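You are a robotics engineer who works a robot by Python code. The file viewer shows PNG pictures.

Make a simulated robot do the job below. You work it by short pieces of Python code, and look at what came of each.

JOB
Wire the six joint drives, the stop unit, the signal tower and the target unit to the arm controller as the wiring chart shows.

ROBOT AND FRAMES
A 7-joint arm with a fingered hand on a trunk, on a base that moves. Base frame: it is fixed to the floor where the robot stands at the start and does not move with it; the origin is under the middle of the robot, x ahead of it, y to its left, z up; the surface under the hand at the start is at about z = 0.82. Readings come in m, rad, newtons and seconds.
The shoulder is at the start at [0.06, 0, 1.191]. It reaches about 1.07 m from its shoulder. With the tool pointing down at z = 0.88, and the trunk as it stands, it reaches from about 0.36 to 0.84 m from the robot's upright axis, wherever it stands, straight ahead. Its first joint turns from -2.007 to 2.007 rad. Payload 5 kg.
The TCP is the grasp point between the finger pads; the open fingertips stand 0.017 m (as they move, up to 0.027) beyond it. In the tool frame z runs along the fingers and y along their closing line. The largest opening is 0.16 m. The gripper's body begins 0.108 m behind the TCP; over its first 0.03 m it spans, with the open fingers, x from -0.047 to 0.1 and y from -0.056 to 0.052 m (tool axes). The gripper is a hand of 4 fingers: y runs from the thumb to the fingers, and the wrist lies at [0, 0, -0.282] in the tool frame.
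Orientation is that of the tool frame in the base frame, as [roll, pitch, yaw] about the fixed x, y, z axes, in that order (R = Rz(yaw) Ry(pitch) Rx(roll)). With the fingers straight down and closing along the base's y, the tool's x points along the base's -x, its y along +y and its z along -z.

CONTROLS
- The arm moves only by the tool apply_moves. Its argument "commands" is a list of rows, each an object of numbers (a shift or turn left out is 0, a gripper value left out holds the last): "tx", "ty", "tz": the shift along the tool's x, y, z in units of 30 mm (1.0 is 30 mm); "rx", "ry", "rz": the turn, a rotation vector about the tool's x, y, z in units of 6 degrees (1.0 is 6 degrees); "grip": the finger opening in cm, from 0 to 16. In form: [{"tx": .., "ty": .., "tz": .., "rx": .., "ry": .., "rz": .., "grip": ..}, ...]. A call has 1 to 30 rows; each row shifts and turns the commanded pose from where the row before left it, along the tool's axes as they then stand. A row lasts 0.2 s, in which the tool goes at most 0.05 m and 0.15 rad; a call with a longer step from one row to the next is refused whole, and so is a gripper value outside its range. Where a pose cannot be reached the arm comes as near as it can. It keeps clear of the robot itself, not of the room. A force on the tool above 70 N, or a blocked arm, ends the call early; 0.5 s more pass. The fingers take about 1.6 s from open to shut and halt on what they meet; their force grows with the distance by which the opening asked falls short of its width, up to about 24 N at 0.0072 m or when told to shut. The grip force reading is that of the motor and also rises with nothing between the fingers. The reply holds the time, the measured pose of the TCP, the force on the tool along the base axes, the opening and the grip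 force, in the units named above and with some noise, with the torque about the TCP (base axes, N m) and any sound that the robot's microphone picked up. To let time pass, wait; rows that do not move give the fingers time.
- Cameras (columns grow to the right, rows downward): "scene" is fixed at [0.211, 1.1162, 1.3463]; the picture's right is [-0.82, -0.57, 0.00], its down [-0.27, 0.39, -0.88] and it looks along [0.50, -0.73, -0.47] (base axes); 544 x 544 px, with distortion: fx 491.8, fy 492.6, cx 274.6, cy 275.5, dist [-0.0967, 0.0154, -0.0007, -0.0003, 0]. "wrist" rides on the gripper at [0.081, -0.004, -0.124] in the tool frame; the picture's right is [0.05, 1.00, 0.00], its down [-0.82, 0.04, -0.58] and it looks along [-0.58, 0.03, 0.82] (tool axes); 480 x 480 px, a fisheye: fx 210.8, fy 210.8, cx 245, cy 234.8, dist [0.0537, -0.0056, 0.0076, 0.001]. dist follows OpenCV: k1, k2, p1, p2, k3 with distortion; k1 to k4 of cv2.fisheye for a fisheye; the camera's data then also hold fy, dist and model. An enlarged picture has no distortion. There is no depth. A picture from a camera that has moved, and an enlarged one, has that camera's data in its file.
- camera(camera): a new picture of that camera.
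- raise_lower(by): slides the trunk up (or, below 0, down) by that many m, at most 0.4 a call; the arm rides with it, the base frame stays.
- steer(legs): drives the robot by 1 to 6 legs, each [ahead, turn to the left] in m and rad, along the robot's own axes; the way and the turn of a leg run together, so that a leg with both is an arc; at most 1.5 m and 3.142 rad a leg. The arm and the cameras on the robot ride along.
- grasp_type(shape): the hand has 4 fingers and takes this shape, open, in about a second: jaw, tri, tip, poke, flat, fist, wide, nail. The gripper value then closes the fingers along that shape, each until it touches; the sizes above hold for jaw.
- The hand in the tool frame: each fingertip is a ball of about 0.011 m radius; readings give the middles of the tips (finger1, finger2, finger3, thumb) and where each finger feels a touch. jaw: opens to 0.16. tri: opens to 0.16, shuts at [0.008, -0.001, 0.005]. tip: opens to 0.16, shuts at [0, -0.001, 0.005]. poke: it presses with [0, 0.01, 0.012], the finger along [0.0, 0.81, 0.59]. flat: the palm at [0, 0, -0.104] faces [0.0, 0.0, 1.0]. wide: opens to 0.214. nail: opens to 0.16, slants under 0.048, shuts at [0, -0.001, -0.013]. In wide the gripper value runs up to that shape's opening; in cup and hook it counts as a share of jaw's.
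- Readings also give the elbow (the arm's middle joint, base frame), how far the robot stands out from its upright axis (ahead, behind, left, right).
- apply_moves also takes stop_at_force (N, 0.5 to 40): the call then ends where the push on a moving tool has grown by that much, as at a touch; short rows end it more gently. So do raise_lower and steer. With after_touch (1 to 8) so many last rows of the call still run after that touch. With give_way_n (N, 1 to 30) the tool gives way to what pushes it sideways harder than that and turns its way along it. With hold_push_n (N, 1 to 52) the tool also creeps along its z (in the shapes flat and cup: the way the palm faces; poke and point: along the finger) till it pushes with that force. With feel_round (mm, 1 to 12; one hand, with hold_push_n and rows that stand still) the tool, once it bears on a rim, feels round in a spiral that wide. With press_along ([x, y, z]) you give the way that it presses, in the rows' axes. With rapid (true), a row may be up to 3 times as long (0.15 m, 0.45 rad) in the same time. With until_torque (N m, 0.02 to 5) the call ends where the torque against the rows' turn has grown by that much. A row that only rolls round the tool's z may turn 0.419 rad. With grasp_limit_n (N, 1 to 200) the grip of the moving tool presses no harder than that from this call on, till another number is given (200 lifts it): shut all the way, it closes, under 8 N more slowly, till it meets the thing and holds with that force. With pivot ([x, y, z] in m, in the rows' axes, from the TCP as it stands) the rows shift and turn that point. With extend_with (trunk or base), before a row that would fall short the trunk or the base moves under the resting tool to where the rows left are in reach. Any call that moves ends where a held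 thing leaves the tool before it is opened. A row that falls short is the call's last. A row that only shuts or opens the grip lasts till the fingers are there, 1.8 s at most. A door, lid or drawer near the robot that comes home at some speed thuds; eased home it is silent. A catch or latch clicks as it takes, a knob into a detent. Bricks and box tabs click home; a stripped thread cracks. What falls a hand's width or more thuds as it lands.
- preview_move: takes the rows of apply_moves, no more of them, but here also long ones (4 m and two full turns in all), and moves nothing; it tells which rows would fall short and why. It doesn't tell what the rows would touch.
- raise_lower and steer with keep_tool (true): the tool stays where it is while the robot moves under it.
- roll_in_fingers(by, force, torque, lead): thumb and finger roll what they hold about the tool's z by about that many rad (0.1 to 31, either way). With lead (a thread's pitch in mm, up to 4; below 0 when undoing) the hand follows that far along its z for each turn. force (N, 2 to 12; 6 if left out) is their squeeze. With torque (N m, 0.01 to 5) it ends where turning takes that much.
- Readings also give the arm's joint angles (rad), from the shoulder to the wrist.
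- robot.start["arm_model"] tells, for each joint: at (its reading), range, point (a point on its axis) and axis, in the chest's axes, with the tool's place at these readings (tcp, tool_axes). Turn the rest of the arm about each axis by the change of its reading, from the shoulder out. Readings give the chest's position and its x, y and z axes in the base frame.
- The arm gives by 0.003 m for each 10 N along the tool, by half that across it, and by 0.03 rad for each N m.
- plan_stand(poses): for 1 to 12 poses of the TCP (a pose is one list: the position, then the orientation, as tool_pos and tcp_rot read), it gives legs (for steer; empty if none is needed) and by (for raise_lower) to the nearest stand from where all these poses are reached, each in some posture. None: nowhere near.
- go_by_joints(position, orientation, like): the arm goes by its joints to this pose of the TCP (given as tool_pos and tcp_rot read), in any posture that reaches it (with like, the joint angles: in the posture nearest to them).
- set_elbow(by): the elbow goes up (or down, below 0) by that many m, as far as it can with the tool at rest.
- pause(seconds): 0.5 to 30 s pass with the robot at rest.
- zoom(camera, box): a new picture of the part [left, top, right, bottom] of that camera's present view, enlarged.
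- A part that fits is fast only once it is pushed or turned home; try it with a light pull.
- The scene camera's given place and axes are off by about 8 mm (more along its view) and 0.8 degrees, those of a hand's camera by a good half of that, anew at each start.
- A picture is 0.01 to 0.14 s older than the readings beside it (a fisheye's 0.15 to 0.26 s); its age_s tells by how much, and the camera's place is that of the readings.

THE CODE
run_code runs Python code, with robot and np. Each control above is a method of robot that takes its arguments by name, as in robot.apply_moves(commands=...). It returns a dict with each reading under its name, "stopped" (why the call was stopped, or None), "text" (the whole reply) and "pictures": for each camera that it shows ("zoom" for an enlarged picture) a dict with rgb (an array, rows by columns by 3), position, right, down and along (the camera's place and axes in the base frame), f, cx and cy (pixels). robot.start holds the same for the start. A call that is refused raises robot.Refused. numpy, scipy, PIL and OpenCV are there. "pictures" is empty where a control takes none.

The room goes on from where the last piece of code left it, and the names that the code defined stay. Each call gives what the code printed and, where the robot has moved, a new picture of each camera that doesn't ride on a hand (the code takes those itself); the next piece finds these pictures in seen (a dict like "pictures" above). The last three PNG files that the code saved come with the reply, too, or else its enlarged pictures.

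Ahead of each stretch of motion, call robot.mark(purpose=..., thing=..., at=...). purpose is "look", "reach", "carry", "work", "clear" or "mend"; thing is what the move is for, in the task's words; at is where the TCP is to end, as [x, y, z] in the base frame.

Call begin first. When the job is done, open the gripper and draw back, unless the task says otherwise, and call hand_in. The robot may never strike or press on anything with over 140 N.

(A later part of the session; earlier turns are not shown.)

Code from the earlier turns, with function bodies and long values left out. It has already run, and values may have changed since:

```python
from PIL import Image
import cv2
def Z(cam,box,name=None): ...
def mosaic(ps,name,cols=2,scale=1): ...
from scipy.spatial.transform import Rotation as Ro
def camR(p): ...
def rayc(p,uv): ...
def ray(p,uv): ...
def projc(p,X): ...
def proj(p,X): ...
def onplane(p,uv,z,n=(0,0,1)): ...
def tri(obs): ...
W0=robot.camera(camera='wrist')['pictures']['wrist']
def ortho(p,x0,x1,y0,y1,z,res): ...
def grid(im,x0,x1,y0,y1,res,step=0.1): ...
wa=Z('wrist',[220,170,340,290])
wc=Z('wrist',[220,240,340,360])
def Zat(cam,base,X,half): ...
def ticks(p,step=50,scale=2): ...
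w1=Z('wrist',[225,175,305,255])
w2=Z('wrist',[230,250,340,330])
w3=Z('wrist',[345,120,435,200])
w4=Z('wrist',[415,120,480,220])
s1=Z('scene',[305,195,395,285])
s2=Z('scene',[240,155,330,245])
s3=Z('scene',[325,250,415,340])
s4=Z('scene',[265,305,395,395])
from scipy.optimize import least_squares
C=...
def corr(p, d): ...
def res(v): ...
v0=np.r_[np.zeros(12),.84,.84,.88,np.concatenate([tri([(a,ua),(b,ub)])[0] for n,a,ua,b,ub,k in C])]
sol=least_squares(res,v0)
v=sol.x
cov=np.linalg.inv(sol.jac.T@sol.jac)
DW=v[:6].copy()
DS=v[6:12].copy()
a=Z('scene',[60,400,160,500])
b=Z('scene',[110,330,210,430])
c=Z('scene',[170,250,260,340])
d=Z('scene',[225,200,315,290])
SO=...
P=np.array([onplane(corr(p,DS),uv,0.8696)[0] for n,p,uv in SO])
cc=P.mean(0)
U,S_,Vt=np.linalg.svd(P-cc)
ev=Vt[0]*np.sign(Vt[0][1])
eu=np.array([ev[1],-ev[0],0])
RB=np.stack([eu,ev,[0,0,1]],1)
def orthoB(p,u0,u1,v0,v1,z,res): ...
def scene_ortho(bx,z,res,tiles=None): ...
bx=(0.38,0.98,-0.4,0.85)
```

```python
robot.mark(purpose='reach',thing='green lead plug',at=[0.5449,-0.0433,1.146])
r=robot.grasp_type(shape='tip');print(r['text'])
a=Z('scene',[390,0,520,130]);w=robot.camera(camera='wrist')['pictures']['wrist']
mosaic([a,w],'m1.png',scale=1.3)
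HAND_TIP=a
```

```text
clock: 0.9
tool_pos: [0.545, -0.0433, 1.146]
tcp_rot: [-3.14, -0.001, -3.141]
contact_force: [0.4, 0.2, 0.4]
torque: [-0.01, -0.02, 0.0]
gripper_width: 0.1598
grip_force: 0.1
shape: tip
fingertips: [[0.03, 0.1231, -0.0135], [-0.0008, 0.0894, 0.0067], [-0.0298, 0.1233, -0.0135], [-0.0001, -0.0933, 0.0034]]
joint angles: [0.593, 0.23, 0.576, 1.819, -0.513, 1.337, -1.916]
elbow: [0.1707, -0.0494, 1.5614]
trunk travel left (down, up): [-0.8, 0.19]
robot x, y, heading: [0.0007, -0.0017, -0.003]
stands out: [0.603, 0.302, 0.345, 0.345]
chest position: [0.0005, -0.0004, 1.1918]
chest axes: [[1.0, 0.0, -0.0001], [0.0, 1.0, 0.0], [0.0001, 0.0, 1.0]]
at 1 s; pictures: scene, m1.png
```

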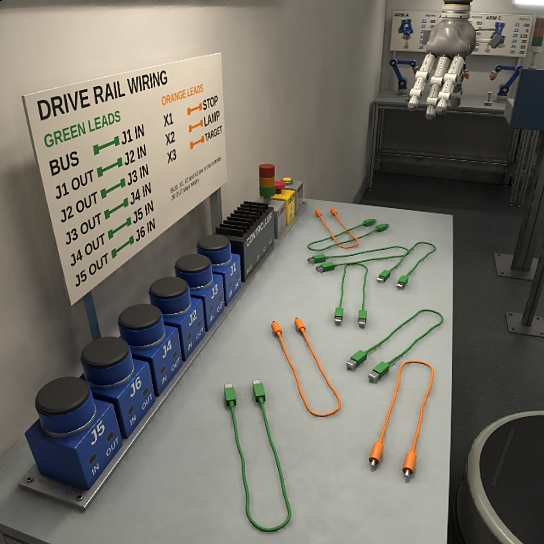

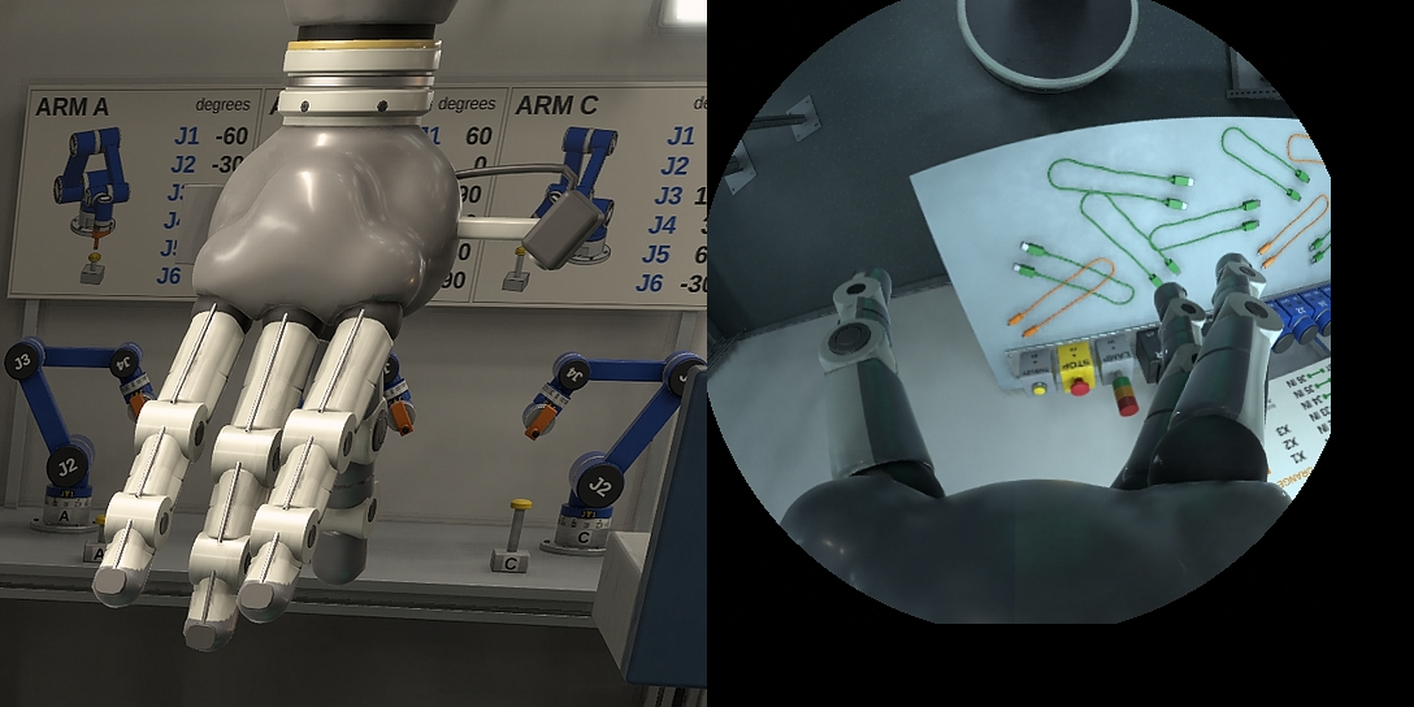

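```python
def crop(p,box,scale):
    l,t,r_,b=box;q=dict(p)
    M=np.array([[scale,0,-l*scale],[0,scale,-t*scale]],float)
    q['rgb']=cv2.warpAffine(p['rgb'],M,(int((r_-l)*scale),int((b-t)*scale)),flags=cv2.INTER_CUBIC)
    q['f']=p['f']*scale;q['cx']=(p['cx']-l)*scale;q['cy']=(p['cy']-t)*scale
    if 'fy' in q:q['fy']=p['fy']*scale
    return q
g=corr(Z('scene',[325,320,415,410]),DS);gc=crop(g,[110,160,410,380],3.5)
Image.fromarray(gc['rgb']).save('a.png')
o=corr(Z('scene',[350,420,440,510]),DS);oc=crop(o,[100,90,410,360],3.5)
Image.fromarray(oc['rgb']).save('b.png')
# front elevation of the rail
def elev(p,v0,v1,z0,z1,u,res):
    zs=np.arange(z1,z0,-res);vs=np.arange(v1,v0,-res)
    ZZ,VV=np.meshgrid(zs,vs,indexing='ij')
    uv=proj(p,np.c_[np.full(ZZ.size,u),VV.ravel(),ZZ.ravel()]@RB.T).reshape(ZZ.shape+(2,)).astype(np.float32)
    return cv2.remap(p['rgb'],uv[...,0],uv[...,1],cv2.INTER_CUBIC)
e1=grid(elev(corr(Z('scene',[60,400,160,500]),DS),0.62,0.72,0.82,0.92,0.8575,0.0002),0.82,0.92,0.62,0.72,0.0002,0.01)
e2=grid(elev(corr(Z('scene',[225,200,315,290]),DS),0.07,0.17,0.83,0.93,0.8575,0.0002),0.83,0.93,0.07,0.17,0.0002,0.01)
mosaic([e1,e2],'c.png')
```

```text
at 1 s; pictures: a.png, b.png, c.png
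```

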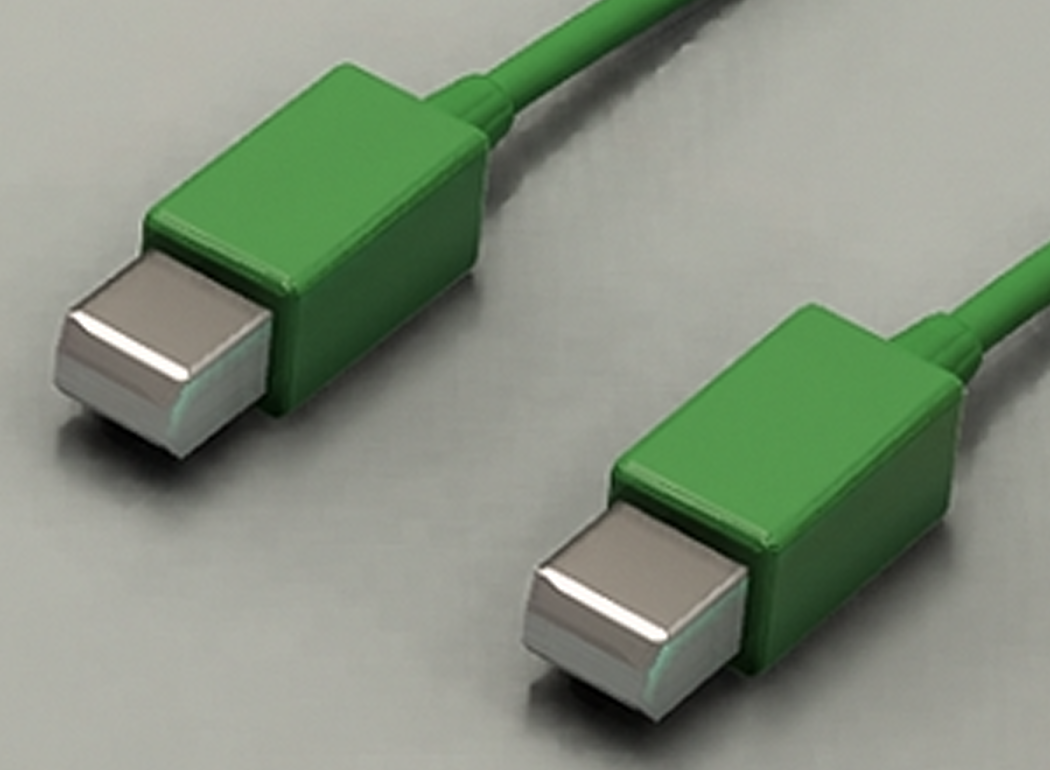

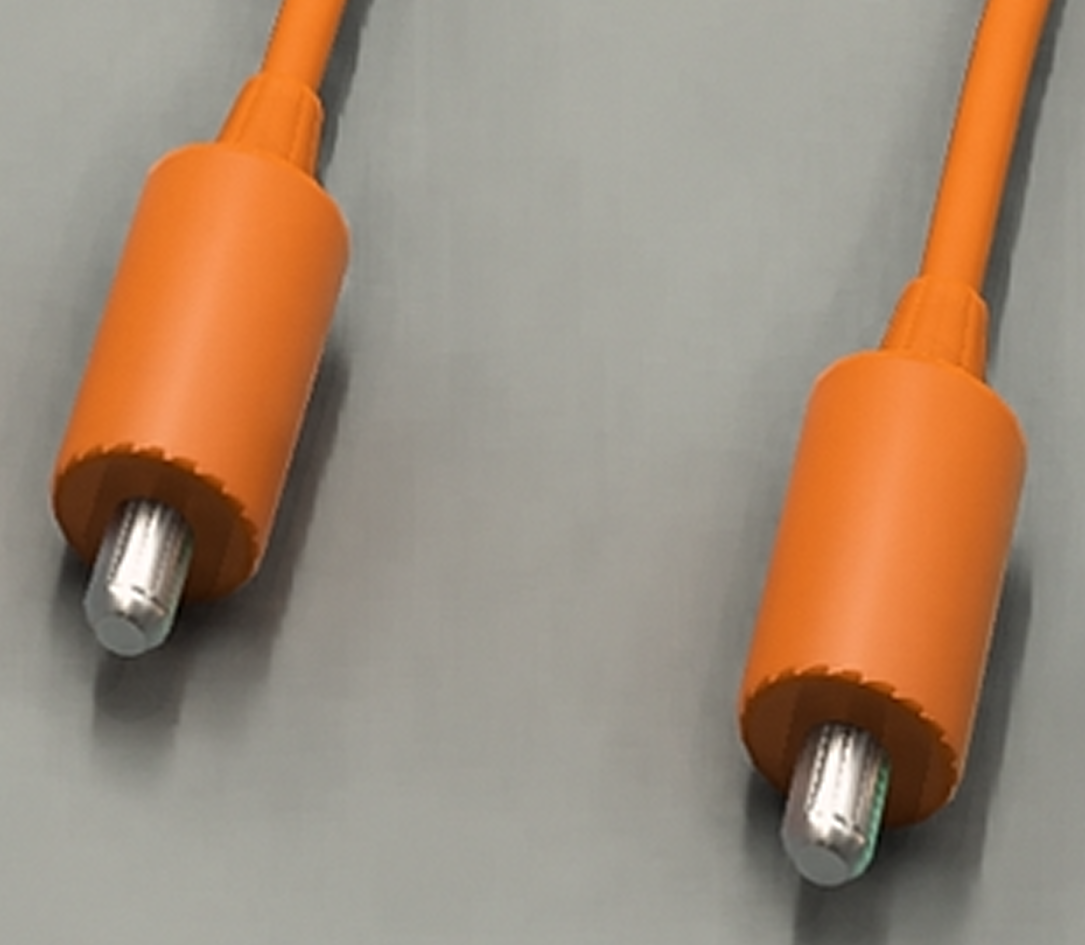

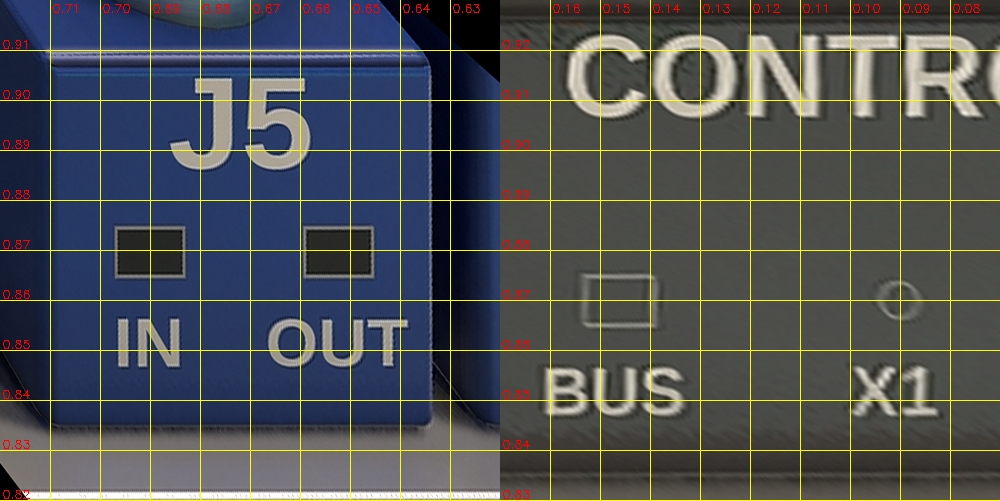

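```python
ZT=0.8235
def rz(a): return Ro.from_euler('z',a).as_matrix()
# plug frame: x to the nose, origin at the body's front face centre
def gpts(L,W,H,n,w,h):
    return np.array([[0,-W/2,H/2],[-L,-W/2,H/2],[-L,W/2,H/2],[0,W/2,H/2],[0,W/2,-H/2],[-L,W/2,-H/2],[0,-w/2,h/2],[0,w/2,h/2],[0,w/2,-h/2],[-L-0.0,0,0]])[:9]
obs=[[(143,211),(343,58),(492,135),(295,289),(286,420),(475,268),(148,249),(274,313),(266,397)],
     [(612,464),(809,299),(967,380),(776,543),(762,680),(949,516),(618,501),(750,569),(742,652)]]
def f(v):
    r=[]
    for k in range(2):
        X=gpts(*v[6:12])@rz(v[3*k+2]).T+[v[3*k],v[3*k+1],ZT+v[8]/2]
        r+=list((proj(gc,X)-obs[k]).ravel())
    return r
s=least_squares(f,[.48,.5,1.35,.43,.51,1.35,.028,.016,.014,.012,.013,.009]);print(s.x,np.abs(s.fun).max())
L,W,H=s.x[6:9]
for k,pts in enumerate([[(68,313),(188,381),(55,385),(180,459),(506,88)],[(535,568),(667,643),(522,645),(656,722),(972,330)]]):
    Rk=rz(s.x[3*k+2]);o_=np.array([s.x[3*k],s.x[3*k+1],ZT+H/2])
    for uv,sg in zip(pts,(-1,1,-1,1,0)):
        n=Rk[:,1];X=onplane(gc,uv,o_@n+sg*s.x[10]/2,n)[0];print((X-o_)@Rk)
# orange
for pts in ([(120,635),(157,523),(292,88),(52,490),(262,555),(250,218)],[(818,863),(850,748),(953,290),(739,715),(962,780),(920,425)]):
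    X=onplane(oc,pts,ZT+0.007);print(np.linalg.norm(X[0]-X[1]),np.linalg.norm(X[1]-X[2]),np.linalg.norm(X[3]-X[4]),np.linalg.norm(X[1]-X[5]))
```

```text
[ 0.4687  0.519   1.4087  0.4255  0.5265  1.4087  0.027   0.0144  0.0132 -2.128   0.0118  0.0079] 6.259369374426797
[ 0.0112 -0.0059  0.0039]
[0.0117 0.0059 0.004 ]
[ 0.0122 -0.0059 -0.0027]
[ 0.0118  0.0059 -0.0036]
[-0.0407  0.     -0.0002]
[ 0.0118 -0.0059  0.0043]
[0.0118 0.0059 0.004 ]
[ 0.0124 -0.0059 -0.0027]
[ 0.012   0.0059 -0.0035]
[-0.0406  0.     -0.0005]
0.009477891620298691 0.03891505601318137 0.013495939199172451 0.026836721130807657
0.009351280391184595 0.03900772033018061 0.013603669702219224 0.027028616114371008
at 1 s; pictures: none, as the robot has not moved
```

```python
Wc=corr(W0,DW)
Image.fromarray(grid(ortho(Wc,-0.5,1.0,-1.0,1.4,0.0,0.002),-0.5,1.0,-1.0,1.4,0.002,0.2)).save('a.png')
AM=robot.start['arm_model']
AX=np.array(AM['axis']);AX/=np.linalg.norm(AX,axis=1)[:,None];PT=np.array(AM['point']);Q0=np.array(AM['at']);QR=np.array(AM['range'])
T0=np.array(AM['tcp']);R0=np.array(AM['tool_axes']).T
def fk(q,full=False):
    R=np.eye(3);t=np.zeros(3);ax=[];pt=[]
    for i in range(7):
        ax.append(R@AX[i]);pt.append(R@PT[i]+t)
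        Ri=Ro.from_rotvec(AX[i]*(q[i]-Q0[i])).as_matrix()
        t=R@(PT[i]-Ri@PT[i])+t;R=R@Ri
    if full: return R@T0+t,R@R0,np.array(ax),np.array(pt)
    return R@T0+t,R@R0
def ik(p,R,q0,w=0.02):
    def f(q):
        a,b=fk(q);return np.r_[(a-p)*10,Ro.from_matrix(R.T@b).as_rotvec()*2,w*(q-q0)]
    s=least_squares(f,np.clip(q0,QR[:,0]+1e-3,QR[:,1]-1e-3),bounds=(QR[:,0],QR[:,1]));return s.x,np.linalg.norm(s.fun[:6])
BY=np.arctan2(eu[1],eu[0])
RD=np.diag([-1.,1,-1])
def Rtool(yaw,tilt,roll=0):
    # yaw in bench frame (deg) of the plug's nose; tilt: fingers lean toward the nose; roll: about the plug axis
    return rz(BY+np.radians(yaw))@Ro.from_euler('x',roll,degrees=True).as_matrix()@Ro.from_euler('y',-tilt,degrees=True).as_matrix()@RD
print(Rtool(0,37)[:,2])
B=lambda u,v,z: RB@np.array([u,v,z])
stand=B(0.06,0.215,0);print(stand)
ch=stand+[0,0,1.1918]
q=Q0.copy()
for n,(u,v,z,yaw) in dict(TGT=(.83,-.261,.878,0),BUS=(.83,.145,.878,0),J5=(.83,.69,.878,0),G1=(.76,.5,.845,-58),O2=(.5,.55,.845,85),G2=(.55,.36,.845,60),G3=(.6,.22,.845,97),G4=(.54,.05,.845,75),G5=(.72,.03,.845,35),G6=(.63,-.21,.845,-120),O3=(.8,-.25,.845,-63)).items():
    qq,e=ik(RB.T@(B(u,v,z)-ch),RB.T@Rtool(yaw,37),Q0);print(n,qq.round(2),round(e,4))
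```

```text
[ 0.5766  0.1725 -0.7986]
[-0.0041  0.2232  0.    ]
TGT [ 1.04  1.31  0.71  0.98 -0.48  0.61 -2.45] 0.0005
BUS [ 0.23  0.84  0.13  1.78 -0.04 -0.13 -1.64] 0.0009
J5 [-0.68  1.2   0.09  0.98 -1.09  0.73 -0.41] 0.0011
G1 [-0.65  1.2   0.02  1.09 -1.12  1.28  0.2 ] 0.0008
O2 [ 0.25  0.94  0.72  2.21 -0.68 -0.1  -2.15] 0.0007
G2 [ 0.64  0.87  0.65  2.37 -0.59 -0.27 -2.14] 0.0008
G3 [ 1.26  1.65  1.36  1.93 -1.57  1.26 -3.  ] 0.2595
G4 [ 1.7   1.64  1.34  2.   -1.57  1.25 -3.  ] 0.225
G5 [ 1.23  1.19  0.9   1.77 -0.7   0.37 -2.54] 0.0005
G6 [ 0.21  1.14 -0.37  1.3  -0.67  1.01  0.15] 0.0008
O3 [ 0.25  1.19 -0.41  1.19 -0.3   0.36 -0.7 ] 0.001
at 1 s; pictures: a.png
```

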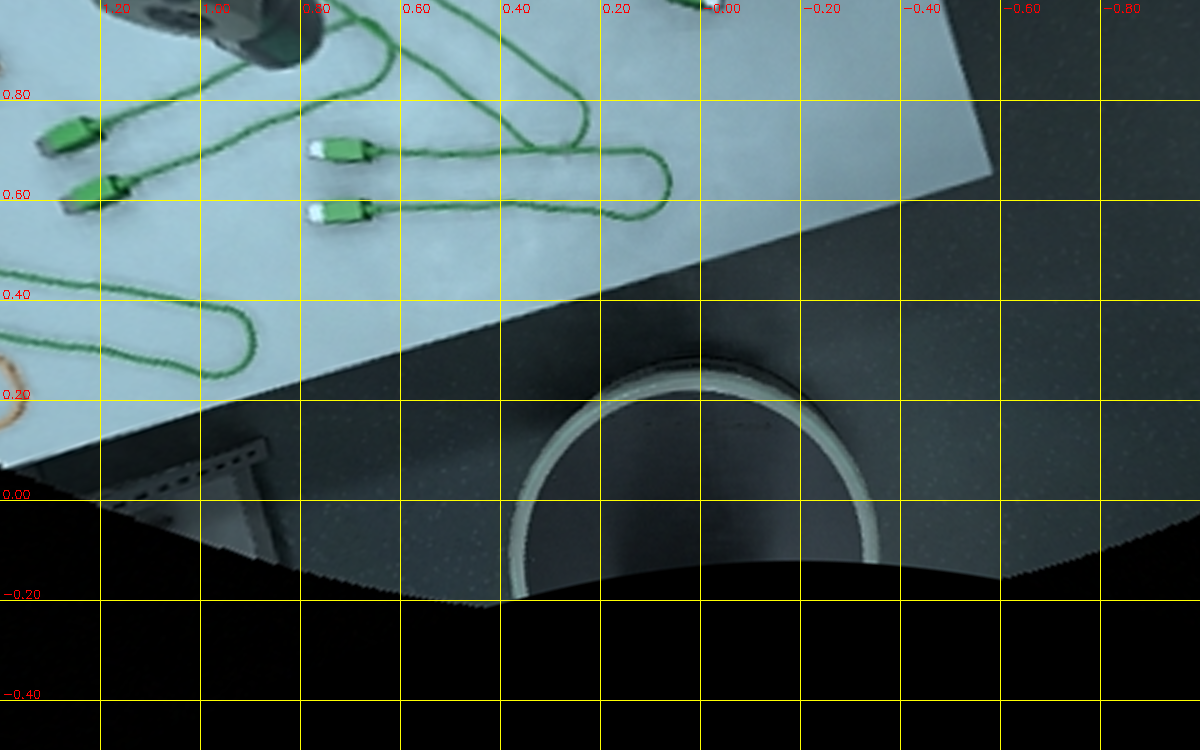

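```python
SH=np.array([0.06,0,0.0])
def allik(p,R,n=40,seed=0):
    # sample the self-motion by fixing q3; return solutions on the q6>0 / q6<0 branches with unbounded q5,q7
    out=[]
    for q3 in np.linspace(-1.8,1.8,13):
        wr=p-R[:,2]*0.2817
        def f(x):
            q=np.array([x[0],x[1],q3,x[2],0,1,0]);return fk(q,True)[3][5]-wr
        s=least_squares(f,[-np.arctan2(wr[1],wr[0]-.06)+0.6*q3,0.9,1.6])
        if s.cost>1e-7: continue
        q=np.array([s.x[0],s.x[1],q3,s.x[2],0,0,0.])
        _,Rz_,ax,_=fk(q,True)
        # ZYZ about forearm
        a,b=ax[4],ax[5];F=np.stack([np.cross(b,a),b,a],1)
        M=F.T@R@Rz_.T@F
        e=Ro.from_matrix(M).as_euler('ZYZ');q[4:]=e
        if q[6]>1.0: q[6]-=2*np.pi
        out.append(q)
    return np.array(out)
for dz in (0,-0.25):
  for st in ((0.06,0.215),):
    ch=B(*st,1.1918+dz)
    for n,(u,v,z,yaw) in dict(BUS=(.83,.145,.878,0),G3=(.6,.22,.845,97),G4=(.54,.05,.845,75),O2=(.5,.55,.845,85)).items():
        print(dz,st,n);print(allik(RB.T@(B(u,v,z)-ch),RB.T@Rtool(yaw,37)).round(2))
```

```text
0 (0.06, 0.215) BUS
[[-0.75  2.1  -1.8   1.78  2.72  1.35 -2.23]
 [-0.78  1.74 -1.5   1.78  2.52  1.22 -2.6 ]
 [-0.7   1.38 -1.2   1.78  2.38  1.04 -2.96]
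 [-0.54  1.11 -0.9   1.78  2.31  0.88 -3.25]
 [-0.34  0.95 -0.6   1.78  2.3   0.75 -3.5 ]
 [-0.11  0.86 -0.3   1.78  2.33  0.65 -3.74]
 [ 0.13  0.83 -0.    1.78  2.4   0.55 -3.99]
 [ 0.37  0.86  0.3   1.78  2.55  0.47 -4.31]
 [ 0.59  0.95  0.6   1.78  2.81  0.42 -4.77]
 [ 0.8   1.11  0.9   1.78 -3.09  0.43  0.88]
 [ 0.96  1.38  1.2   1.78 -2.75  0.58  0.22]
 [ 1.04  1.74  1.5   1.78 -2.64  0.83 -0.3 ]
 [ 1.01  2.1   1.8   1.78 -2.7   1.06 -0.67]]
0 (0.06, 0.215) G3
[[-0.6   2.23 -1.8   1.82 -2.85  2.63 -3.21]
 [-0.64  1.86 -1.5   1.82  2.39  2.6  -4.05]
 [-0.55  1.47 -1.2   1.82  1.76  2.27 -4.46]
 [-0.38  1.18 -0.9   1.82  1.47  1.96 -4.55]
 [-0.16  1.   -0.6   1.82  1.28  1.73 -4.55]
 [ 0.07  0.91 -0.3   1.82  1.13  1.54 -4.52]
 [ 0.32  0.88 -0.    1.82  0.98  1.38 -4.46]
 [ 0.56  0.91  0.3   1.82  0.81  1.22 -4.38]
 [ 0.79  1.    0.6   1.82  0.59  1.06 -4.23]
 [ 1.01  1.18  0.9   1.82  0.22  0.9  -3.95]
 [ 1.18  1.47  1.2   1.82 -0.36  0.85 -3.47]
 [ 1.27  1.86  1.5   1.82 -0.97  1.04 -2.98]
 [ 1.24  2.23  1.8   1.82 -1.33  1.34 -2.74]]
0 (0.06, 0.215) G4
[[-0.25  2.3  -1.8   1.91 -2.68  2.65 -3.09]
 [-0.29  1.9  -1.5   1.91  2.41  2.65 -4.08]
 [-0.19  1.47 -1.2   1.91  1.73  2.28 -4.54]
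 [-0.01  1.15 -0.9   1.91  1.44  1.94 -4.62]
 [ 0.22  0.97 -0.6   1.91  1.27  1.7  -4.61]
 [ 0.47  0.87 -0.3   1.91  1.13  1.52 -4.57]
 [ 0.72  0.84 -0.    1.91  0.99  1.35 -4.52]
 [ 0.97  0.87  0.3   1.91  0.83  1.19 -4.43]
 [ 1.22  0.97  0.6   1.91  0.61  1.03 -4.28]
 [ 1.44  1.15  0.9   1.91  0.24  0.87 -3.99]
 [ 1.63  1.47  1.2   1.91 -0.39  0.82 -3.45]
 [ 1.72  1.9   1.5   1.91 -1.02  1.06 -2.93]
 [ 1.69  2.3   1.8   1.91 -1.37  1.39 -2.69]]
0 (0.06, 0.215) O2
[[-2.41  4.5  -1.8   2.22 -2.1   0.42 -1.31]
 [-1.65  2.15 -1.5   2.22 -3.08  2.06 -2.86]
 [-1.5   1.49 -1.2   2.22  2.48  1.93 -3.64]
 [-1.26  1.08 -0.9   2.22  2.16  1.66 -4.01]
 [-0.99  0.87 -0.6   2.22  2.02  1.45 -4.18]
 [-0.71  0.77 -0.3   2.22  1.94  1.28 -4.3 ]
 [-0.43  0.74 -0.    2.22  1.89  1.13 -4.39]
 [-0.14  0.77  0.3   2.22  1.84  0.96 -4.48]
 [ 0.13  0.87  0.6   2.21  1.81  0.76 -4.59]
 [ 0.4   1.08  0.9   2.21  1.83  0.46 -4.8 ]
 [ 0.64  1.49  1.2   2.21 -2.78  0.14 -0.46]
 [ 1.5   3.84  1.5   2.22 -2.78  1.96 -2.54]
 [ 0.73  2.66  1.8   2.21 -2.16  1.22 -1.81]]
-0.25 (0.06, 0.215) BUS
[[-0.76  1.4  -1.8   1.72  2.12  1.47 -2.51]
 [-0.79  1.03 -1.5   1.72  1.88  1.16 -2.74]
 [-0.71  0.75 -1.2   1.72  1.72  0.9  -2.88]
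 [-0.55  0.57 -0.9   1.72  1.61  0.72 -2.95]
 [-0.34  0.48 -0.6   1.72  1.53  0.58 -2.99]
 [-0.11  0.43 -0.3   1.72  1.46  0.47 -3.01]
 [ 0.13  0.41 -0.    1.72  1.38  0.38 -3.01]
 [ 0.37  0.43  0.3   1.72  1.28  0.28 -2.98]
 [ 0.6   0.48  0.6   1.72  1.06  0.17 -2.85]
 [ 0.8   0.57  0.9   1.72 -0.1   0.07 -1.81]
 [ 0.97  0.75  1.2   1.72 -1.48  0.23 -0.59]
 [ 1.05  1.03  1.5   1.72 -1.8   0.54 -0.53]
 [ 1.02  1.4   1.8   1.72 -2.04  0.92 -0.63]]
-0.25 (0.06, 0.215) G3
[[-0.61  1.48 -1.8   1.82  1.92  2.86 -4.1 ]
 [-0.64  1.08 -1.5   1.82  1.39  2.44 -4.35]
 [-0.55  0.77 -1.2   1.82  1.18  2.13 -4.32]
 [-0.38  0.58 -0.9   1.82  1.06  1.94 -4.26]
 [-0.16  0.48 -0.6   1.82  0.97  1.82 -4.21]
 [ 0.07  0.43 -0.3   1.82  0.9   1.73 -4.16]
 [ 0.32  0.41 -0.    1.82  0.83  1.65 -4.11]
 [ 0.56  0.43  0.3   1.82  0.76  1.57 -4.05]
 [ 0.79  0.48  0.6   1.82  0.67  1.49 -3.98]
 [ 1.01  0.58  0.9   1.82  0.54  1.39 -3.88]
 [ 1.18  0.77  1.2   1.82  0.32  1.27 -3.69]
 [ 1.27  1.08  1.5   1.82 -0.07  1.17 -3.33]
 [ 1.24  1.48  1.8   1.82 -0.57  1.23 -2.88]]
-0.25 (0.06, 0.215) G4
[[-0.25  1.46 -1.8   1.91  1.67  2.87 -4.36]
 [-0.29  1.02 -1.5   1.91  1.29  2.4  -4.44]
 [-0.19  0.69 -1.2   1.91  1.12  2.08 -4.36]
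 [-0.01  0.51 -0.9   1.91  1.01  1.9  -4.29]
 [ 0.22  0.42 -0.6   1.91  0.94  1.79 -4.24]
 [ 0.46  0.37 -0.3   1.91  0.88  1.7  -4.19]
 [ 0.72  0.36 -0.    1.91  0.82  1.63 -4.14]
 [ 0.97  0.37  0.3   1.91  0.76  1.57 -4.09]
 [ 1.22  0.42  0.6   1.91  0.69  1.49 -4.03]
 [ 1.44  0.51  0.9   1.91  0.58  1.4  -3.93]
 [ 1.63  0.69  1.2   1.91  0.39  1.28 -3.75]
 [ 1.73  1.02  1.5   1.91  0.    1.16 -3.4 ]
 [ 1.69  1.46  1.8   1.91 -0.54  1.2  -2.88]]
-0.25 (0.06, 0.215) O2
[[-1.59  1.33 -1.8   2.21  2.13  2.22 -3.36]
 [-1.65  0.67 -1.5   2.21  1.7   1.65 -3.69]
 [-1.5   0.34 -1.2   2.21  1.55  1.35 -3.74]
 [-1.26  0.22 -0.9   2.21  1.5   1.22 -3.75]
 [-0.99  0.17 -0.6   2.21  1.47  1.16 -3.75]
 [-0.71  0.15 -0.3   2.21  1.44  1.11 -3.75]
 [-0.43  0.14 -0.    2.21  1.42  1.07 -3.75]
 [-0.14  0.15  0.3   2.21  1.4   1.03 -3.75]
 [ 0.14  0.17  0.6   2.21  1.38  0.99 -3.75]
 [ 0.41  0.22  0.9   2.21  1.34  0.92 -3.73]
 [ 0.65  0.34  1.2   2.21  1.25  0.78 -3.7 ]
 [ 0.8   0.67  1.5   2.21  0.88  0.46 -3.45]
 [ 0.74  1.33  1.8   2.21 -1.13  0.51 -1.69]]
at 1 s; pictures: none, as the robot has not moved
```

```python
def wrap(a): return (a+np.pi)%(2*np.pi)-np.pi
def sub1(ax,a,b):
    a=a-ax*(a@ax);b=b-ax*(b@ax);return np.arctan2(ax@np.cross(a,b),a@b)
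def wrist_ik(q,R,sg):
    q=q.copy();q[4:]=0;_,_,ax,_=fk(q,True)
    c=(ax[4]@R[:,2]-0.25)/0.75
    if abs(c)>1: return None
    q[5]=sg*np.arccos(c);_,R1,ax,_=fk(q,True)
    q[4]=sub1(ax[4],R1[:,2],R[:,2]);_,R1,ax,_=fk(q,True)
    q[6]=sub1(ax[6],R1[:,0],R[:,0]);return q
def allik(p,R,q3s=np.linspace(-1.5,1.5,7)):
    out=[]
    for q3 in q3s:
        wr=p-R[:,2]*0.2817
        def f(x):
            q=np.array([x[0],x[1],q3,x[2],0,1,0]);return fk(q,True)[3][5]-wr
        s=least_squares(f,[-np.arctan2(wr[1],wr[0]-.06)+0.6*q3,0.9,1.6])
        if s.cost>1e-7: continue
        q=np.array([s.x[0],s.x[1],q3,s.x[2],0,0,0.])
        a=wrist_ik(q,R,1);b=wrist_ik(q,R,-1)
        if a is not None: out.append(np.r_[a,b[4:]])
    return np.array(out)
for dz in (0,-0.2):
  for st in ((0.06,0.215),):
    ch=B(*st,1.1918+dz)
    for n,(u,v,z,yaw) in dict(BUS=(.83,.145,.878,0),G3=(.6,.22,.845,97),G4=(.54,.05,.845,75),O2=(.5,.55,.845,85),G2=(.55,.36,.845,60)).items():
        print(dz,st,n);print(allik(RB.T@(B(u,v,z)-ch),RB.T@Rtool(yaw,37)).round(2))
```

```text
0 (0.06, 0.215) BUS
[[-0.78  1.74 -1.5   1.78  1.91  1.44 -3.1  -0.4  -1.44  0.86]
 [-0.6   1.19 -1.    1.78  1.84  0.87  2.96 -0.85 -0.87  0.28]
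 [-0.26  0.91 -0.5   1.78  1.92  0.45  2.73 -1.   -0.45 -0.18]
 [ 0.13  0.83  0.    1.78  2.5   0.16  2.02 -0.56 -0.16 -1.04]
 [ 0.52  0.91  0.5   1.78 -2.22  0.27  0.14  1.06 -0.27 -2.87]
 [ 0.86  1.19  1.    1.78 -2.2   0.69 -0.46  1.29 -0.69  3.03]
 [ 1.04  1.74  1.5   1.78 -2.59  1.28 -1.05  1.26 -1.28  2.8 ]]
0 (0.06, 0.215) G3
[[-0.44  1.26 -1.    1.82  0.87  1.94  1.12 -1.01 -1.94 -0.76]
 [-0.09  0.96 -0.5   1.82  0.74  1.39  1.47 -1.61 -1.39 -0.88]
 [ 0.32  0.88  0.    1.82  0.47  1.07  1.8  -2.09 -1.07 -0.77]
 [ 0.72  0.96  0.5   1.82  0.01  0.88  2.24 -2.67 -0.88 -0.44]
 [ 1.07  1.26  1.    1.82 -0.8   0.96  2.82  2.85 -0.96  0.19]
 [ 1.27  1.86  1.5   1.82 -1.73  1.57  3.04  2.33 -1.57  0.83]]
0 (0.06, 0.215) G4
[[-0.08  1.24 -1.    1.91  0.87  1.92  1.07 -1.03 -1.92 -0.83]
 [ 0.3   0.93 -0.5   1.91  0.76  1.35  1.42 -1.62 -1.35 -0.96]
 [ 0.72  0.84  0.    1.91  0.51  1.02  1.75 -2.09 -1.02 -0.84]
 [ 1.14  0.93  0.5   1.91  0.04  0.83  2.21 -2.67 -0.83 -0.5 ]
 [ 1.51  1.24  1.    1.91 -0.81  0.91  2.85  2.82 -0.91  0.18]
 [ 1.72  1.9   1.5   1.91 -1.79  1.6   3.06  2.3  -1.6   0.87]]
0 (0.06, 0.215) O2
[[-1.65  2.15 -1.5   2.22  1.49  2.83  1.71  0.87 -2.83  1.09]
 [-1.34  1.19 -1.    2.22  1.59  1.63  1.75 -0.58 -1.63 -0.41]
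 [-0.89  0.83 -0.5   2.22  1.63  1.05  1.73 -0.95 -1.05 -0.85]
 [-0.43  0.74  0.    2.22  1.67  0.67  1.69 -1.13 -0.67 -1.11]
 [ 0.04  0.83  0.5   2.22  1.82  0.29  1.54 -1.17 -0.29 -1.45]
 [ 0.49  1.19  1.    2.21 -1.96  0.31 -1.24  1.33 -0.31  2.05]]
0 (0.06, 0.215) G2
[[-0.98  1.19 -1.    2.37  1.62  1.7   1.64 -0.49 -1.7  -0.47]
 [-0.49  0.8  -0.5   2.37  1.72  1.09  1.58 -0.84 -1.09 -0.98]
 [ 0.01  0.71  0.    2.37  1.83  0.72  1.48 -0.94 -0.72 -1.29]
 [ 0.5   0.8   0.5   2.37  2.13  0.37  1.17 -0.82 -0.37 -1.78]
 [ 0.99  1.19  1.    2.37 -2.32  0.37 -0.94  1.01 -0.37  2.39]
 [ 1.41  2.53  1.5   2.37 -2.79  1.87 -2.42  1.55 -1.87  1.91]]
-0.2 (0.06, 0.215) BUS
[[-0.79  1.16 -1.5   1.77  1.4   1.28 -3.05 -1.03 -1.28  0.8 ]
 [-0.6   0.71 -1.    1.77  1.17  0.72 -2.87 -1.6  -0.72  0.64]
 [-0.26  0.53 -0.5   1.77  0.82  0.44 -2.57 -2.1  -0.44  0.8 ]
 [ 0.13  0.48  0.    1.77  0.22  0.31 -2.04 -2.77 -0.31  1.26]
 [ 0.52  0.53  0.5   1.77 -0.62  0.34 -1.35  2.69 -0.34  1.96]
 [ 0.86  0.71  1.    1.77 -1.33  0.58 -0.95  2.1  -0.58  2.48]
 [ 1.04  1.16  1.5   1.77 -1.96  1.12 -1.01  1.79 -1.12  2.74]]
-0.2 (0.06, 0.215) G3
[[-0.63  1.23 -1.5   1.85  0.23  2.77  0.66 -0.5  -2.77 -0.07]
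 [-0.44  0.74 -1.    1.85  0.47  1.89  1.42 -1.47 -1.89 -0.51]
 [-0.09  0.54 -0.5   1.85  0.36  1.58  1.73 -1.85 -1.58 -0.48]
 [ 0.32  0.49  0.    1.85  0.23  1.41  1.95 -2.11 -1.41 -0.39]
 [ 0.72  0.54  0.5   1.85  0.04  1.29  2.18 -2.39 -1.29 -0.24]
 [ 1.07  0.74  1.    1.85 -0.32  1.21  2.52 -2.79 -1.21  0.05]
 [ 1.26  1.23  1.5   1.85 -1.03  1.41  3.    2.92 -1.41  0.66]]
-0.2 (0.06, 0.215) G4
[[-0.28  1.19 -1.5   1.94  0.25  2.67  0.68 -0.64 -2.67 -0.21]
 [-0.07  0.67 -1.    1.94  0.46  1.82  1.42 -1.54 -1.82 -0.57]
 [ 0.3   0.48 -0.5   1.94  0.36  1.53  1.71 -1.88 -1.53 -0.53]
 [ 0.72  0.43  0.    1.94  0.24  1.38  1.92 -2.12 -1.38 -0.44]
 [ 1.13  0.48  0.5   1.94  0.07  1.26  2.14 -2.37 -1.26 -0.3 ]
 [ 1.5   0.67  1.    1.94 -0.25  1.18  2.47 -2.75 -1.18 -0.02]
 [ 1.71  1.19  1.5   1.94 -0.98  1.36  3.    2.93 -1.36  0.62]]
-0.2 (0.06, 0.215) O2
[[-1.6   0.95 -1.5   2.25  1.13  1.78  2.   -0.91 -1.78 -0.03]
 [-1.32  0.41 -1.    2.25  1.09  1.07  2.29 -1.47 -1.07 -0.28]
 [-0.89  0.27 -0.5   2.25  1.02  0.85  2.42 -1.68 -0.85 -0.27]
 [-0.43  0.24  0.    2.25  0.94  0.72  2.53 -1.83 -0.72 -0.24]
 [ 0.03  0.27  0.5   2.25  0.82  0.6   2.67 -2.01 -0.6  -0.16]
 [ 0.46  0.41  1.    2.25  0.48  0.44  3.03 -2.44 -0.44  0.11]
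 [ 0.75  0.95  1.5   2.25 -1.12  0.59 -1.93  2.33 -0.59  1.52]]
-0.2 (0.06, 0.215) G2
[[-1.28  0.7  -1.5   2.41  1.14  1.48  2.06 -1.14 -1.48 -0.22]
 [-0.94  0.23 -1.    2.41  1.09  0.9   2.32 -1.57 -0.9  -0.35]
 [-0.47  0.15 -0.5   2.41  1.05  0.77  2.41 -1.7  -0.77 -0.34]
 [ 0.01  0.13  0.    2.41  1.01  0.69  2.46 -1.77 -0.69 -0.32]
 [ 0.49  0.15  0.5   2.41  0.96  0.62  2.53 -1.86 -0.62 -0.29]
 [ 0.95  0.23  1.    2.41  0.83  0.51  2.69 -2.05 -0.51 -0.2 ]
 [ 1.29  0.7   1.5   2.41 -0.64  0.36 -2.17  2.68 -0.36  1.15]]
at 1 s; pictures: none, as the robot has not moved
```

```python
VIEWS={'start':dict(r=robot.start,pics=[w1,w2,w3,w4,wa,wc])}
goal=B(0.06,0.215,0)
robot.mark(purpose='reach',thing='green lead plug',at=list(np.round(B(0.604,0.172,1.146),3)))
h=np.arctan2(goal[1],goal[0])-np.pi
r=robot.steer(legs=[[0,float(h)],[-float(np.hypot(goal[0],goal[1])),0],[0,float(BY-h)]]);print(r['text'])
print(RB.T@np.array(r['tool_pos']),RB.T@np.array(r['chest position']))
W1=robot.camera(camera='wrist')['pictures']['wrist']
Image.fromarray(W1['rgb']).resize((960,960),Image.LANCZOS).save('w.png')
```

```text
clock: 10.7
tool_pos: [0.5154, 0.3603, 1.1478]
tcp_rot: [-3.141, 0.0, -2.806]
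contact_force: [-0.3, -0.7, -0.6]
torque: [0.03, -0.01, 0.0]
gripper_width: 0.1598
grip_force: 0.1
shape: tip
fingertips: [[0.03, 0.1252, -0.0154], [0.0001, 0.0899, 0.0059], [-0.0305, 0.125, -0.0157], [-0.0001, -0.0933, 0.0034]]
joint angles: [0.592, 0.229, 0.574, 1.819, -0.515, 1.337, -1.918]
elbow: [0.1646, 0.2325, 1.56]
trunk travel left (down, up): [-0.8, 0.19]
robot x, y, heading: [-0.0147, 0.2239, 0.338]
stands out: [0.603, 0.302, 0.345, 0.345]
chest position: [-0.0132, 0.223, 1.1905]
chest axes: [[0.9444, 0.3287, 0.0], [-0.3287, 0.9444, 0.0001], [0.0001, -0.0001, 1.0]]
[0.597  0.1975 1.1478] [0.0513 0.2174 1.1905]
at 11 s; pictures: scene, w.png
```

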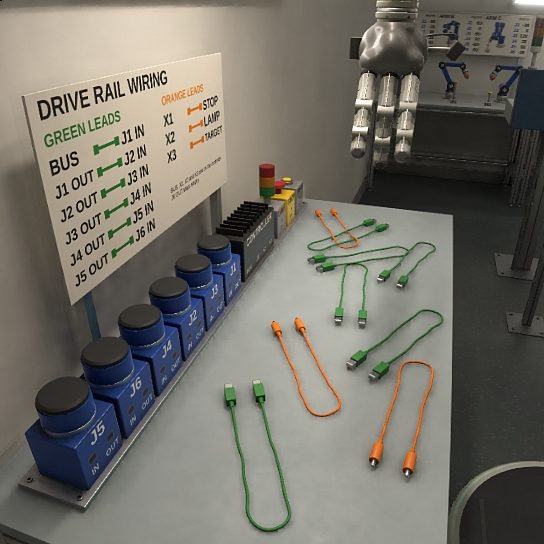

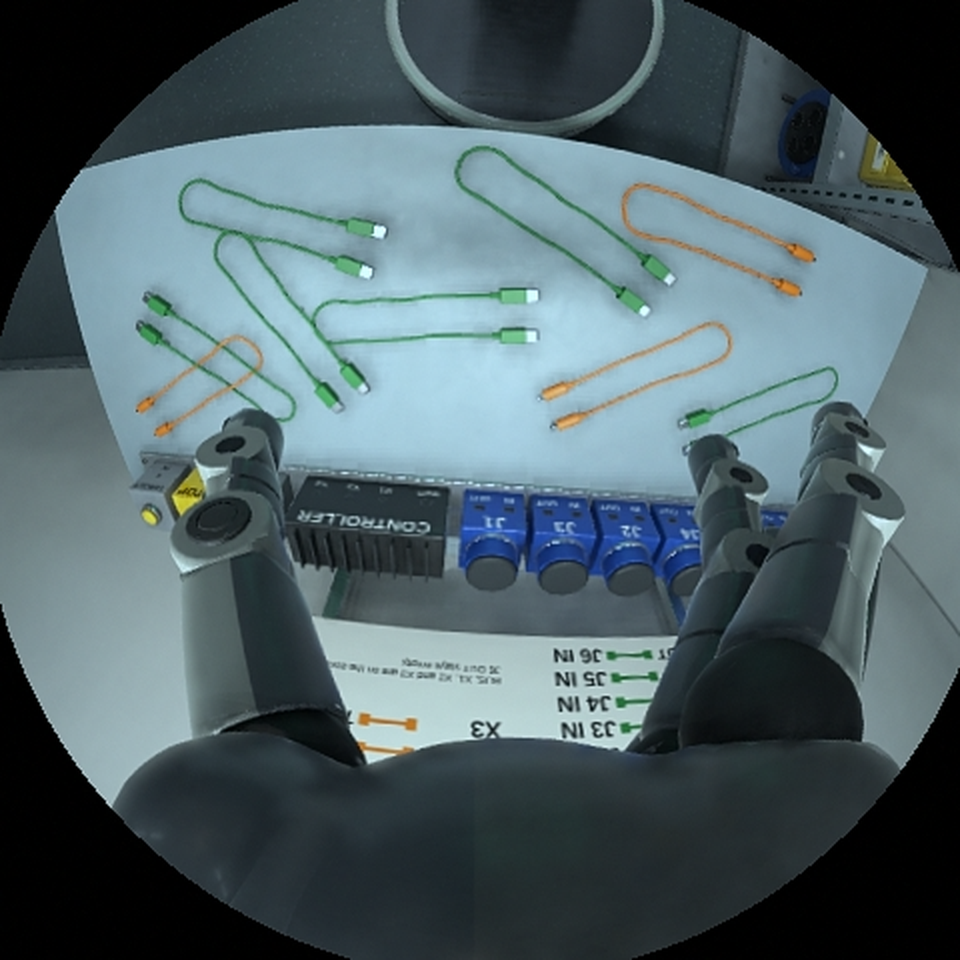

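```python
import time
from scipy.ndimage import map_coordinates
from scipy.spatial import ConvexHull
import itertools,pickle
DIM={'g':dict(L=0.0272,W=0.0145,H=0.0132,n=0.012),'o':dict(L=0.027,W=0.0136,H=0.0136,n=0.0095)}
def ring(x,r,n=24):
    a=np.arange(n)*2*np.pi/n;return np.c_[np.full(n,x),r*np.cos(a),r*np.sin(a)]
def body_pts(k,D=None):
    D=D or DIM[k];L,W,H=D['L'],D['W'],D['H']
    if k=='o': return np.r_[ring(0,W/2,36),ring(-L,W/2,36)]
    rr=0.0009;P=[]
    dirs=[np.array(d)/np.linalg.norm(d) for d in itertools.product((0,1),repeat=3) if any(d)]
    for s in itertools.product((-1,1),repeat=3):
        s=np.array(s);c=np.array([-L/2,0,0])+s*(np.array([L,W,H])/2-rr)
        P+=[c+s*d*rr for d in dirs]
    return np.array(P)
def nose_pts(k):
    n=DIM[k]['n']
    if k=='o': return np.r_[ring(0,0.00275),ring(n-0.0015,0.00275),ring(n,0.0015)]
    return np.array([[x,y,z] for x in (0,n) for y in(-.0059,.0059) for z in(-.004,.004)])
def relief_pts(k,ext=0.0):
    L=DIM[k]['L'];return np.r_[ring(-L,0.0045),ring(-L-0.0135-ext,0.003)]
def colour(p,k):
    key='_c'+k
    if key not in p:
        im=p['rgb'].astype(float);R,G,Bl=im[...,0],im[...,1],im[...,2]
        p[key]=np.minimum(G-R,G-Bl)/(G+25) if k=='g' else np.minimum(R-G,(R-Bl)*0.6)/(R+25)*0.9
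    return p[key]
def hull2(uv):
    return ConvexHull(uv).vertices
def inpoly(poly,pts,margin):
    c=poly.astype(np.float32).reshape(-1,1,2)
    return np.array([cv2.pointPolygonTest(c,(float(a),float(b)),True)>-margin for a,b in pts])
def cc_(p):
    return corr(p,DW if p['cam']=='wrist' else DS)
def Zc(cam,X,halfm=0.04):
    # sharp zoom about a base-frame point, raw camera data
    b=robot.camera(camera=cam)['pictures'][cam];b['cam']=cam
    return Zb(b,X,halfm)
def Zb(b,X,halfm=0.04):
    cam=b['cam'];n=544 if cam=='scene' else 480;bc=cc_(b)
    uv=proj(bc,X)[0];d=np.linalg.norm(np.asarray(X)-bc['position'])
    half=int(np.ceil(max(n/12,halfm/d*b['f']*1.05)))
    l=int(np.clip(round(uv[0]-half),0,n-2*half));t=int(np.clip(round(uv[1]-half),0,n-2*half))
    p=Z(cam,[l,t,l+2*half,t+2*half]);p['cam']=cam;return p
def measure(p,k,t,R,rng,occ=()):
    # contour samples of the plug's body: index pairs, weights, normals, measured points
    pc=cc_(p);P=body_pts(k);uv=proj(pc,P@R.T+t);hv=hull2(uv)
    pxm=pc['f']/max(((t-pc['position'])@pc['along']),0.02)
    S=[];per=0;step=max(2.0,0.0008*pxm)
    for i,j in zip(hv,np.roll(hv,-1)):
        e=uv[j]-uv[i];l=np.linalg.norm(e)
        if l<1e-6: continue
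        n=np.array([e[1],-e[0]])/l
        s=per
        while s<l: S.append((i,j,s/l,n[0],n[1]));s+=step
        per=s-l
    S=np.array(S);I,J,w,N=S[:,0].astype(int),S[:,1].astype(int),S[:,2],S[:,3:]
    q=uv[I]*(1-w[:,None])+uv[J]*w[:,None];ok=np.ones(len(q),bool)
    ru=proj(pc,relief_pts(k,0.004)@R.T+t);ok&=~inpoly(ru[hull2(ru)],q,0.0012*pxm)
    cl=R.T@(pc['position']-t)
    if cl[0]>0:
        nu=proj(pc,nose_pts(k)@R.T+t);ok&=~inpoly(nu[hull2(nu)],q,0.0008*pxm)
    Xw=(P[I]*(1-w[:,None])+P[J]*w[:,None])@R.T+t
    for c,rad in occ:
        d=Xw-pc['position'];dist=np.linalg.norm(d,axis=1);d/=dist[:,None]
        s=np.clip((c-pc['position'])@d.T,0,dist-0.001);ok&=np.linalg.norm(pc['position']+d*s[:,None]-c,axis=1)>rad
    C=colour(p,k);rp=max(3,rng*pxm);ss=np.arange(-rp-3,rp+3.01,0.5)
    pts=q[:,None,:]+ss[None,:,None]*N[:,None,:]
    h,wd_=C.shape;ok&=(pts[...,0].min(1)>1)&(pts[...,0].max(1)<wd_-2)&(pts[...,1].min(1)>1)&(pts[...,1].max(1)<h-2)
    V=map_coordinates(C,[pts[...,1]-0.0,pts[...,0]-0.0],order=1,mode='nearest')
    inside=np.median(map_coordinates(C,[(q-N*0.002*pxm)[:,1],(q-N*0.002*pxm)[:,0]],order=1,mode='nearest'))
    th=0.13 if k=='g' else 0.13
    M=np.zeros_like(q)
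    for a in range(len(q)):
        if not ok[a]: continue
        v=V[a]-th;x=np.where((v[:-1]>0)&(v[1:]<=0))[0]
        if len(x)==0: ok[a]=False;continue
        s=ss[x]+0.5*v[x]/(v[x]-v[x+1]);s=s[np.argmin(np.abs(s))]
        if abs(s)>rp: ok[a]=False
        M[a]=q[a]+s*N[a]
    return dict(p=p,k=k,I=I[ok],J=J[ok],w=w[ok],N=N[ok],M=M[ok],pxm=pxm,ntot=len(q))
def mres(m,pc,t,R,P=None,bias=0):
    P=body_pts(m['k']) if P is None else P
    X=(P[m['I']]*(1-m['w'][:,None])+P[m['J']]*m['w'][:,None])@R.T+t
    return ((proj(pc,X)-m['M'])*m['N']).sum(1)+bias
BP={k:body_pts(k) for k in 'go'}
def flat(k,x): return B(x[0],x[1],ZT+DIM[k]['H']/2),rz(BY+np.radians(x[2]))
def fit_flat(ps,k,x0,occ=(),rngs=(0.006,0.004,0.003,0.002,0.0012,0.001)):
    x=np.array(x0,float);pcs=[cc_(p) for p in ps]
    for rng in rngs:
        ms=[measure(p,k,*flat(k,x),rng,occ) for p in ps]
        if sum(len(m['I']) for m in ms)<8: return x,ms,99
        s=least_squares(lambda y:np.concatenate([mres(m,pc,*flat(k,y),BP[k]) for m,pc in zip(ms,pcs)]),x,loss='soft_l1',f_scale=1.0,x_scale=[.001,.001,2]);x=s.x
    return x,ms,np.sqrt(np.mean(s.fun**2))
def overlay(p,k,t,R,m=None,size=0.032,out=360):
    pc=cc_(p);c=proj(pc,t+R@[-0.012,0,0])[0];h=size*pc['f']/((t-pc['position'])@pc['along']);sc=out/(2*h)
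    q=crop(pc,[c[0]-h,c[1]-h,c[0]+h,c[1]+h],sc);im=q['rgb'].copy()
    for P,col in((BP[k],(255,0,255)),(nose_pts(k),(255,255,0))):
        uv=proj(q,P@R.T+t);cv2.polylines(im,[np.round(uv[hull2(uv)]*16).astype(np.int32)],True,col,1,cv2.LINE_AA,4)
    if m is not None:
        for a in (m['M']-[c[0]-h,c[1]-h])*sc: cv2.circle(im,(int(round(a[0])),int(round(a[1]))),1,(255,0,0),-1)
    return im
PL={'G1a':(0.769,0.482,-58),'G1b':(0.731,0.46,-58),'O1a':(0.752,0.295,-58),'O1b':(0.714,0.272,-58),'O2a':(0.537,0.555,85),'O2b':(0.494,0.558,85),
'G2a':(0.597,0.36,60),'G2b':(0.559,0.38,60),'G3a':(0.648,0.24,97),'G3b':(0.604,0.235,97),'G4a':(0.588,0.062,73),'G4b':(0.546,0.076,73),
'G5a':(0.748,0.02,35),'G5b':(0.722,0.056,35),'G6a':(0.653,-0.25,-120),'G6b':(0.616,-0.226,-120),'O3a':(0.81,-0.272,-63),'O3b':(0.771,-0.294,-63)}
kind=lambda n:n[0].lower()
Sb=robot.camera(camera='scene')['pictures']['scene'];Sb['cam']='scene'
W1['cam']='wrist'
OBS={n:[] for n in PL};ims=[]
for n in PL:
    t,R=flat(kind(n),PL[n]);c=t+R@[-.013,0,0]
    ps=Zb(Sb,c);pw=Zb(W1,c);OBS[n]=[ps,pw]
    xs,ms,e=fit_flat([ps],kind(n),PL[n]);xw,mw,e2=fit_flat([pw],kind(n),xs)
    PL[n]=xs;print(n,xs,round(e,2),xw,round(e2,2),len(mw[0]['I']))
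    ims+=[overlay(ps,kind(n),*flat(kind(n),xs),out=220),overlay(pw,kind(n),*flat(kind(n),xw),out=220)]
mosaic(ims,'m1.png',cols=6)
```

```text
G1a [  0.7659   0.4858 -61.0453] 0.64 [  0.767    0.4845 -60.8847] 0.17 10
G1b [  0.7276   0.4644 -61.4372] 1.01 [  0.7284   0.4632 -60.5087] 0.33 67
O1a [  0.7534   0.2981 -59.2711] 1.03 [  0.7544   0.2955 -58.0584] 0.38 84
O1b [  0.7161   0.2752 -59.0769] 0.98 [  0.7168   0.2722 -57.9641] 0.37 87
O2a [ 0.5377  0.5554 84.6643] 1.1 [ 0.5361  0.5522 84.4781] 0.27 62
O2b [ 0.4944  0.5596 84.5497] 0.94 [ 0.4922  0.5562 84.657 ] 0.26 59
G2a [ 0.5978  0.3625 63.4747] 0.64 [ 0.5974  0.3598 63.8576] 0.64 90
G2b [ 0.5587  0.3821 63.5977] 0.63 [ 0.5577  0.3792 63.8713] 0.27 87
G3a [ 0.6469  0.2433 96.3093] 0.44 [ 0.647   0.2411 96.7707] 0.43 96
G3b [ 0.6031  0.2383 97.6256] 0.56 [ 0.6033  0.2359 96.7373] 0.58 96
G4a [ 0.588   0.0646 71.2413] 0.67 [ 0.5884  0.0621 71.3712] 0.24 75
G4b [ 0.5465  0.078  77.4249] 0.72 [ 0.5467  0.075  77.7041] 0.37 71
G5a [ 0.7473  0.0236 37.8837] 0.93 [ 0.7485  0.0223 38.3902] 0.36 89
G5b [ 0.7198  0.0575 41.0905] 1.06 [ 0.7213  0.0568 39.5848] 0.45 93
G6a [   0.6511   -0.2457 -126.0795] 0.75 [   0.652    -0.2441 -125.2401] 0.3 68
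G6b [   0.6142   -0.22   -124.9908] 0.86 [   0.6152   -0.2197 -123.5913] 0.27 70
O3a [  0.8092  -0.2723 -64.5949] 0.83 [  0.8101  -0.2702 -64.2444] 0.25 51
O3b [  0.7701  -0.2939 -62.6823] 0.85 [  0.7707  -0.2918 -62.4305] 0.29 48
at 11 s; pictures: m1.png
```

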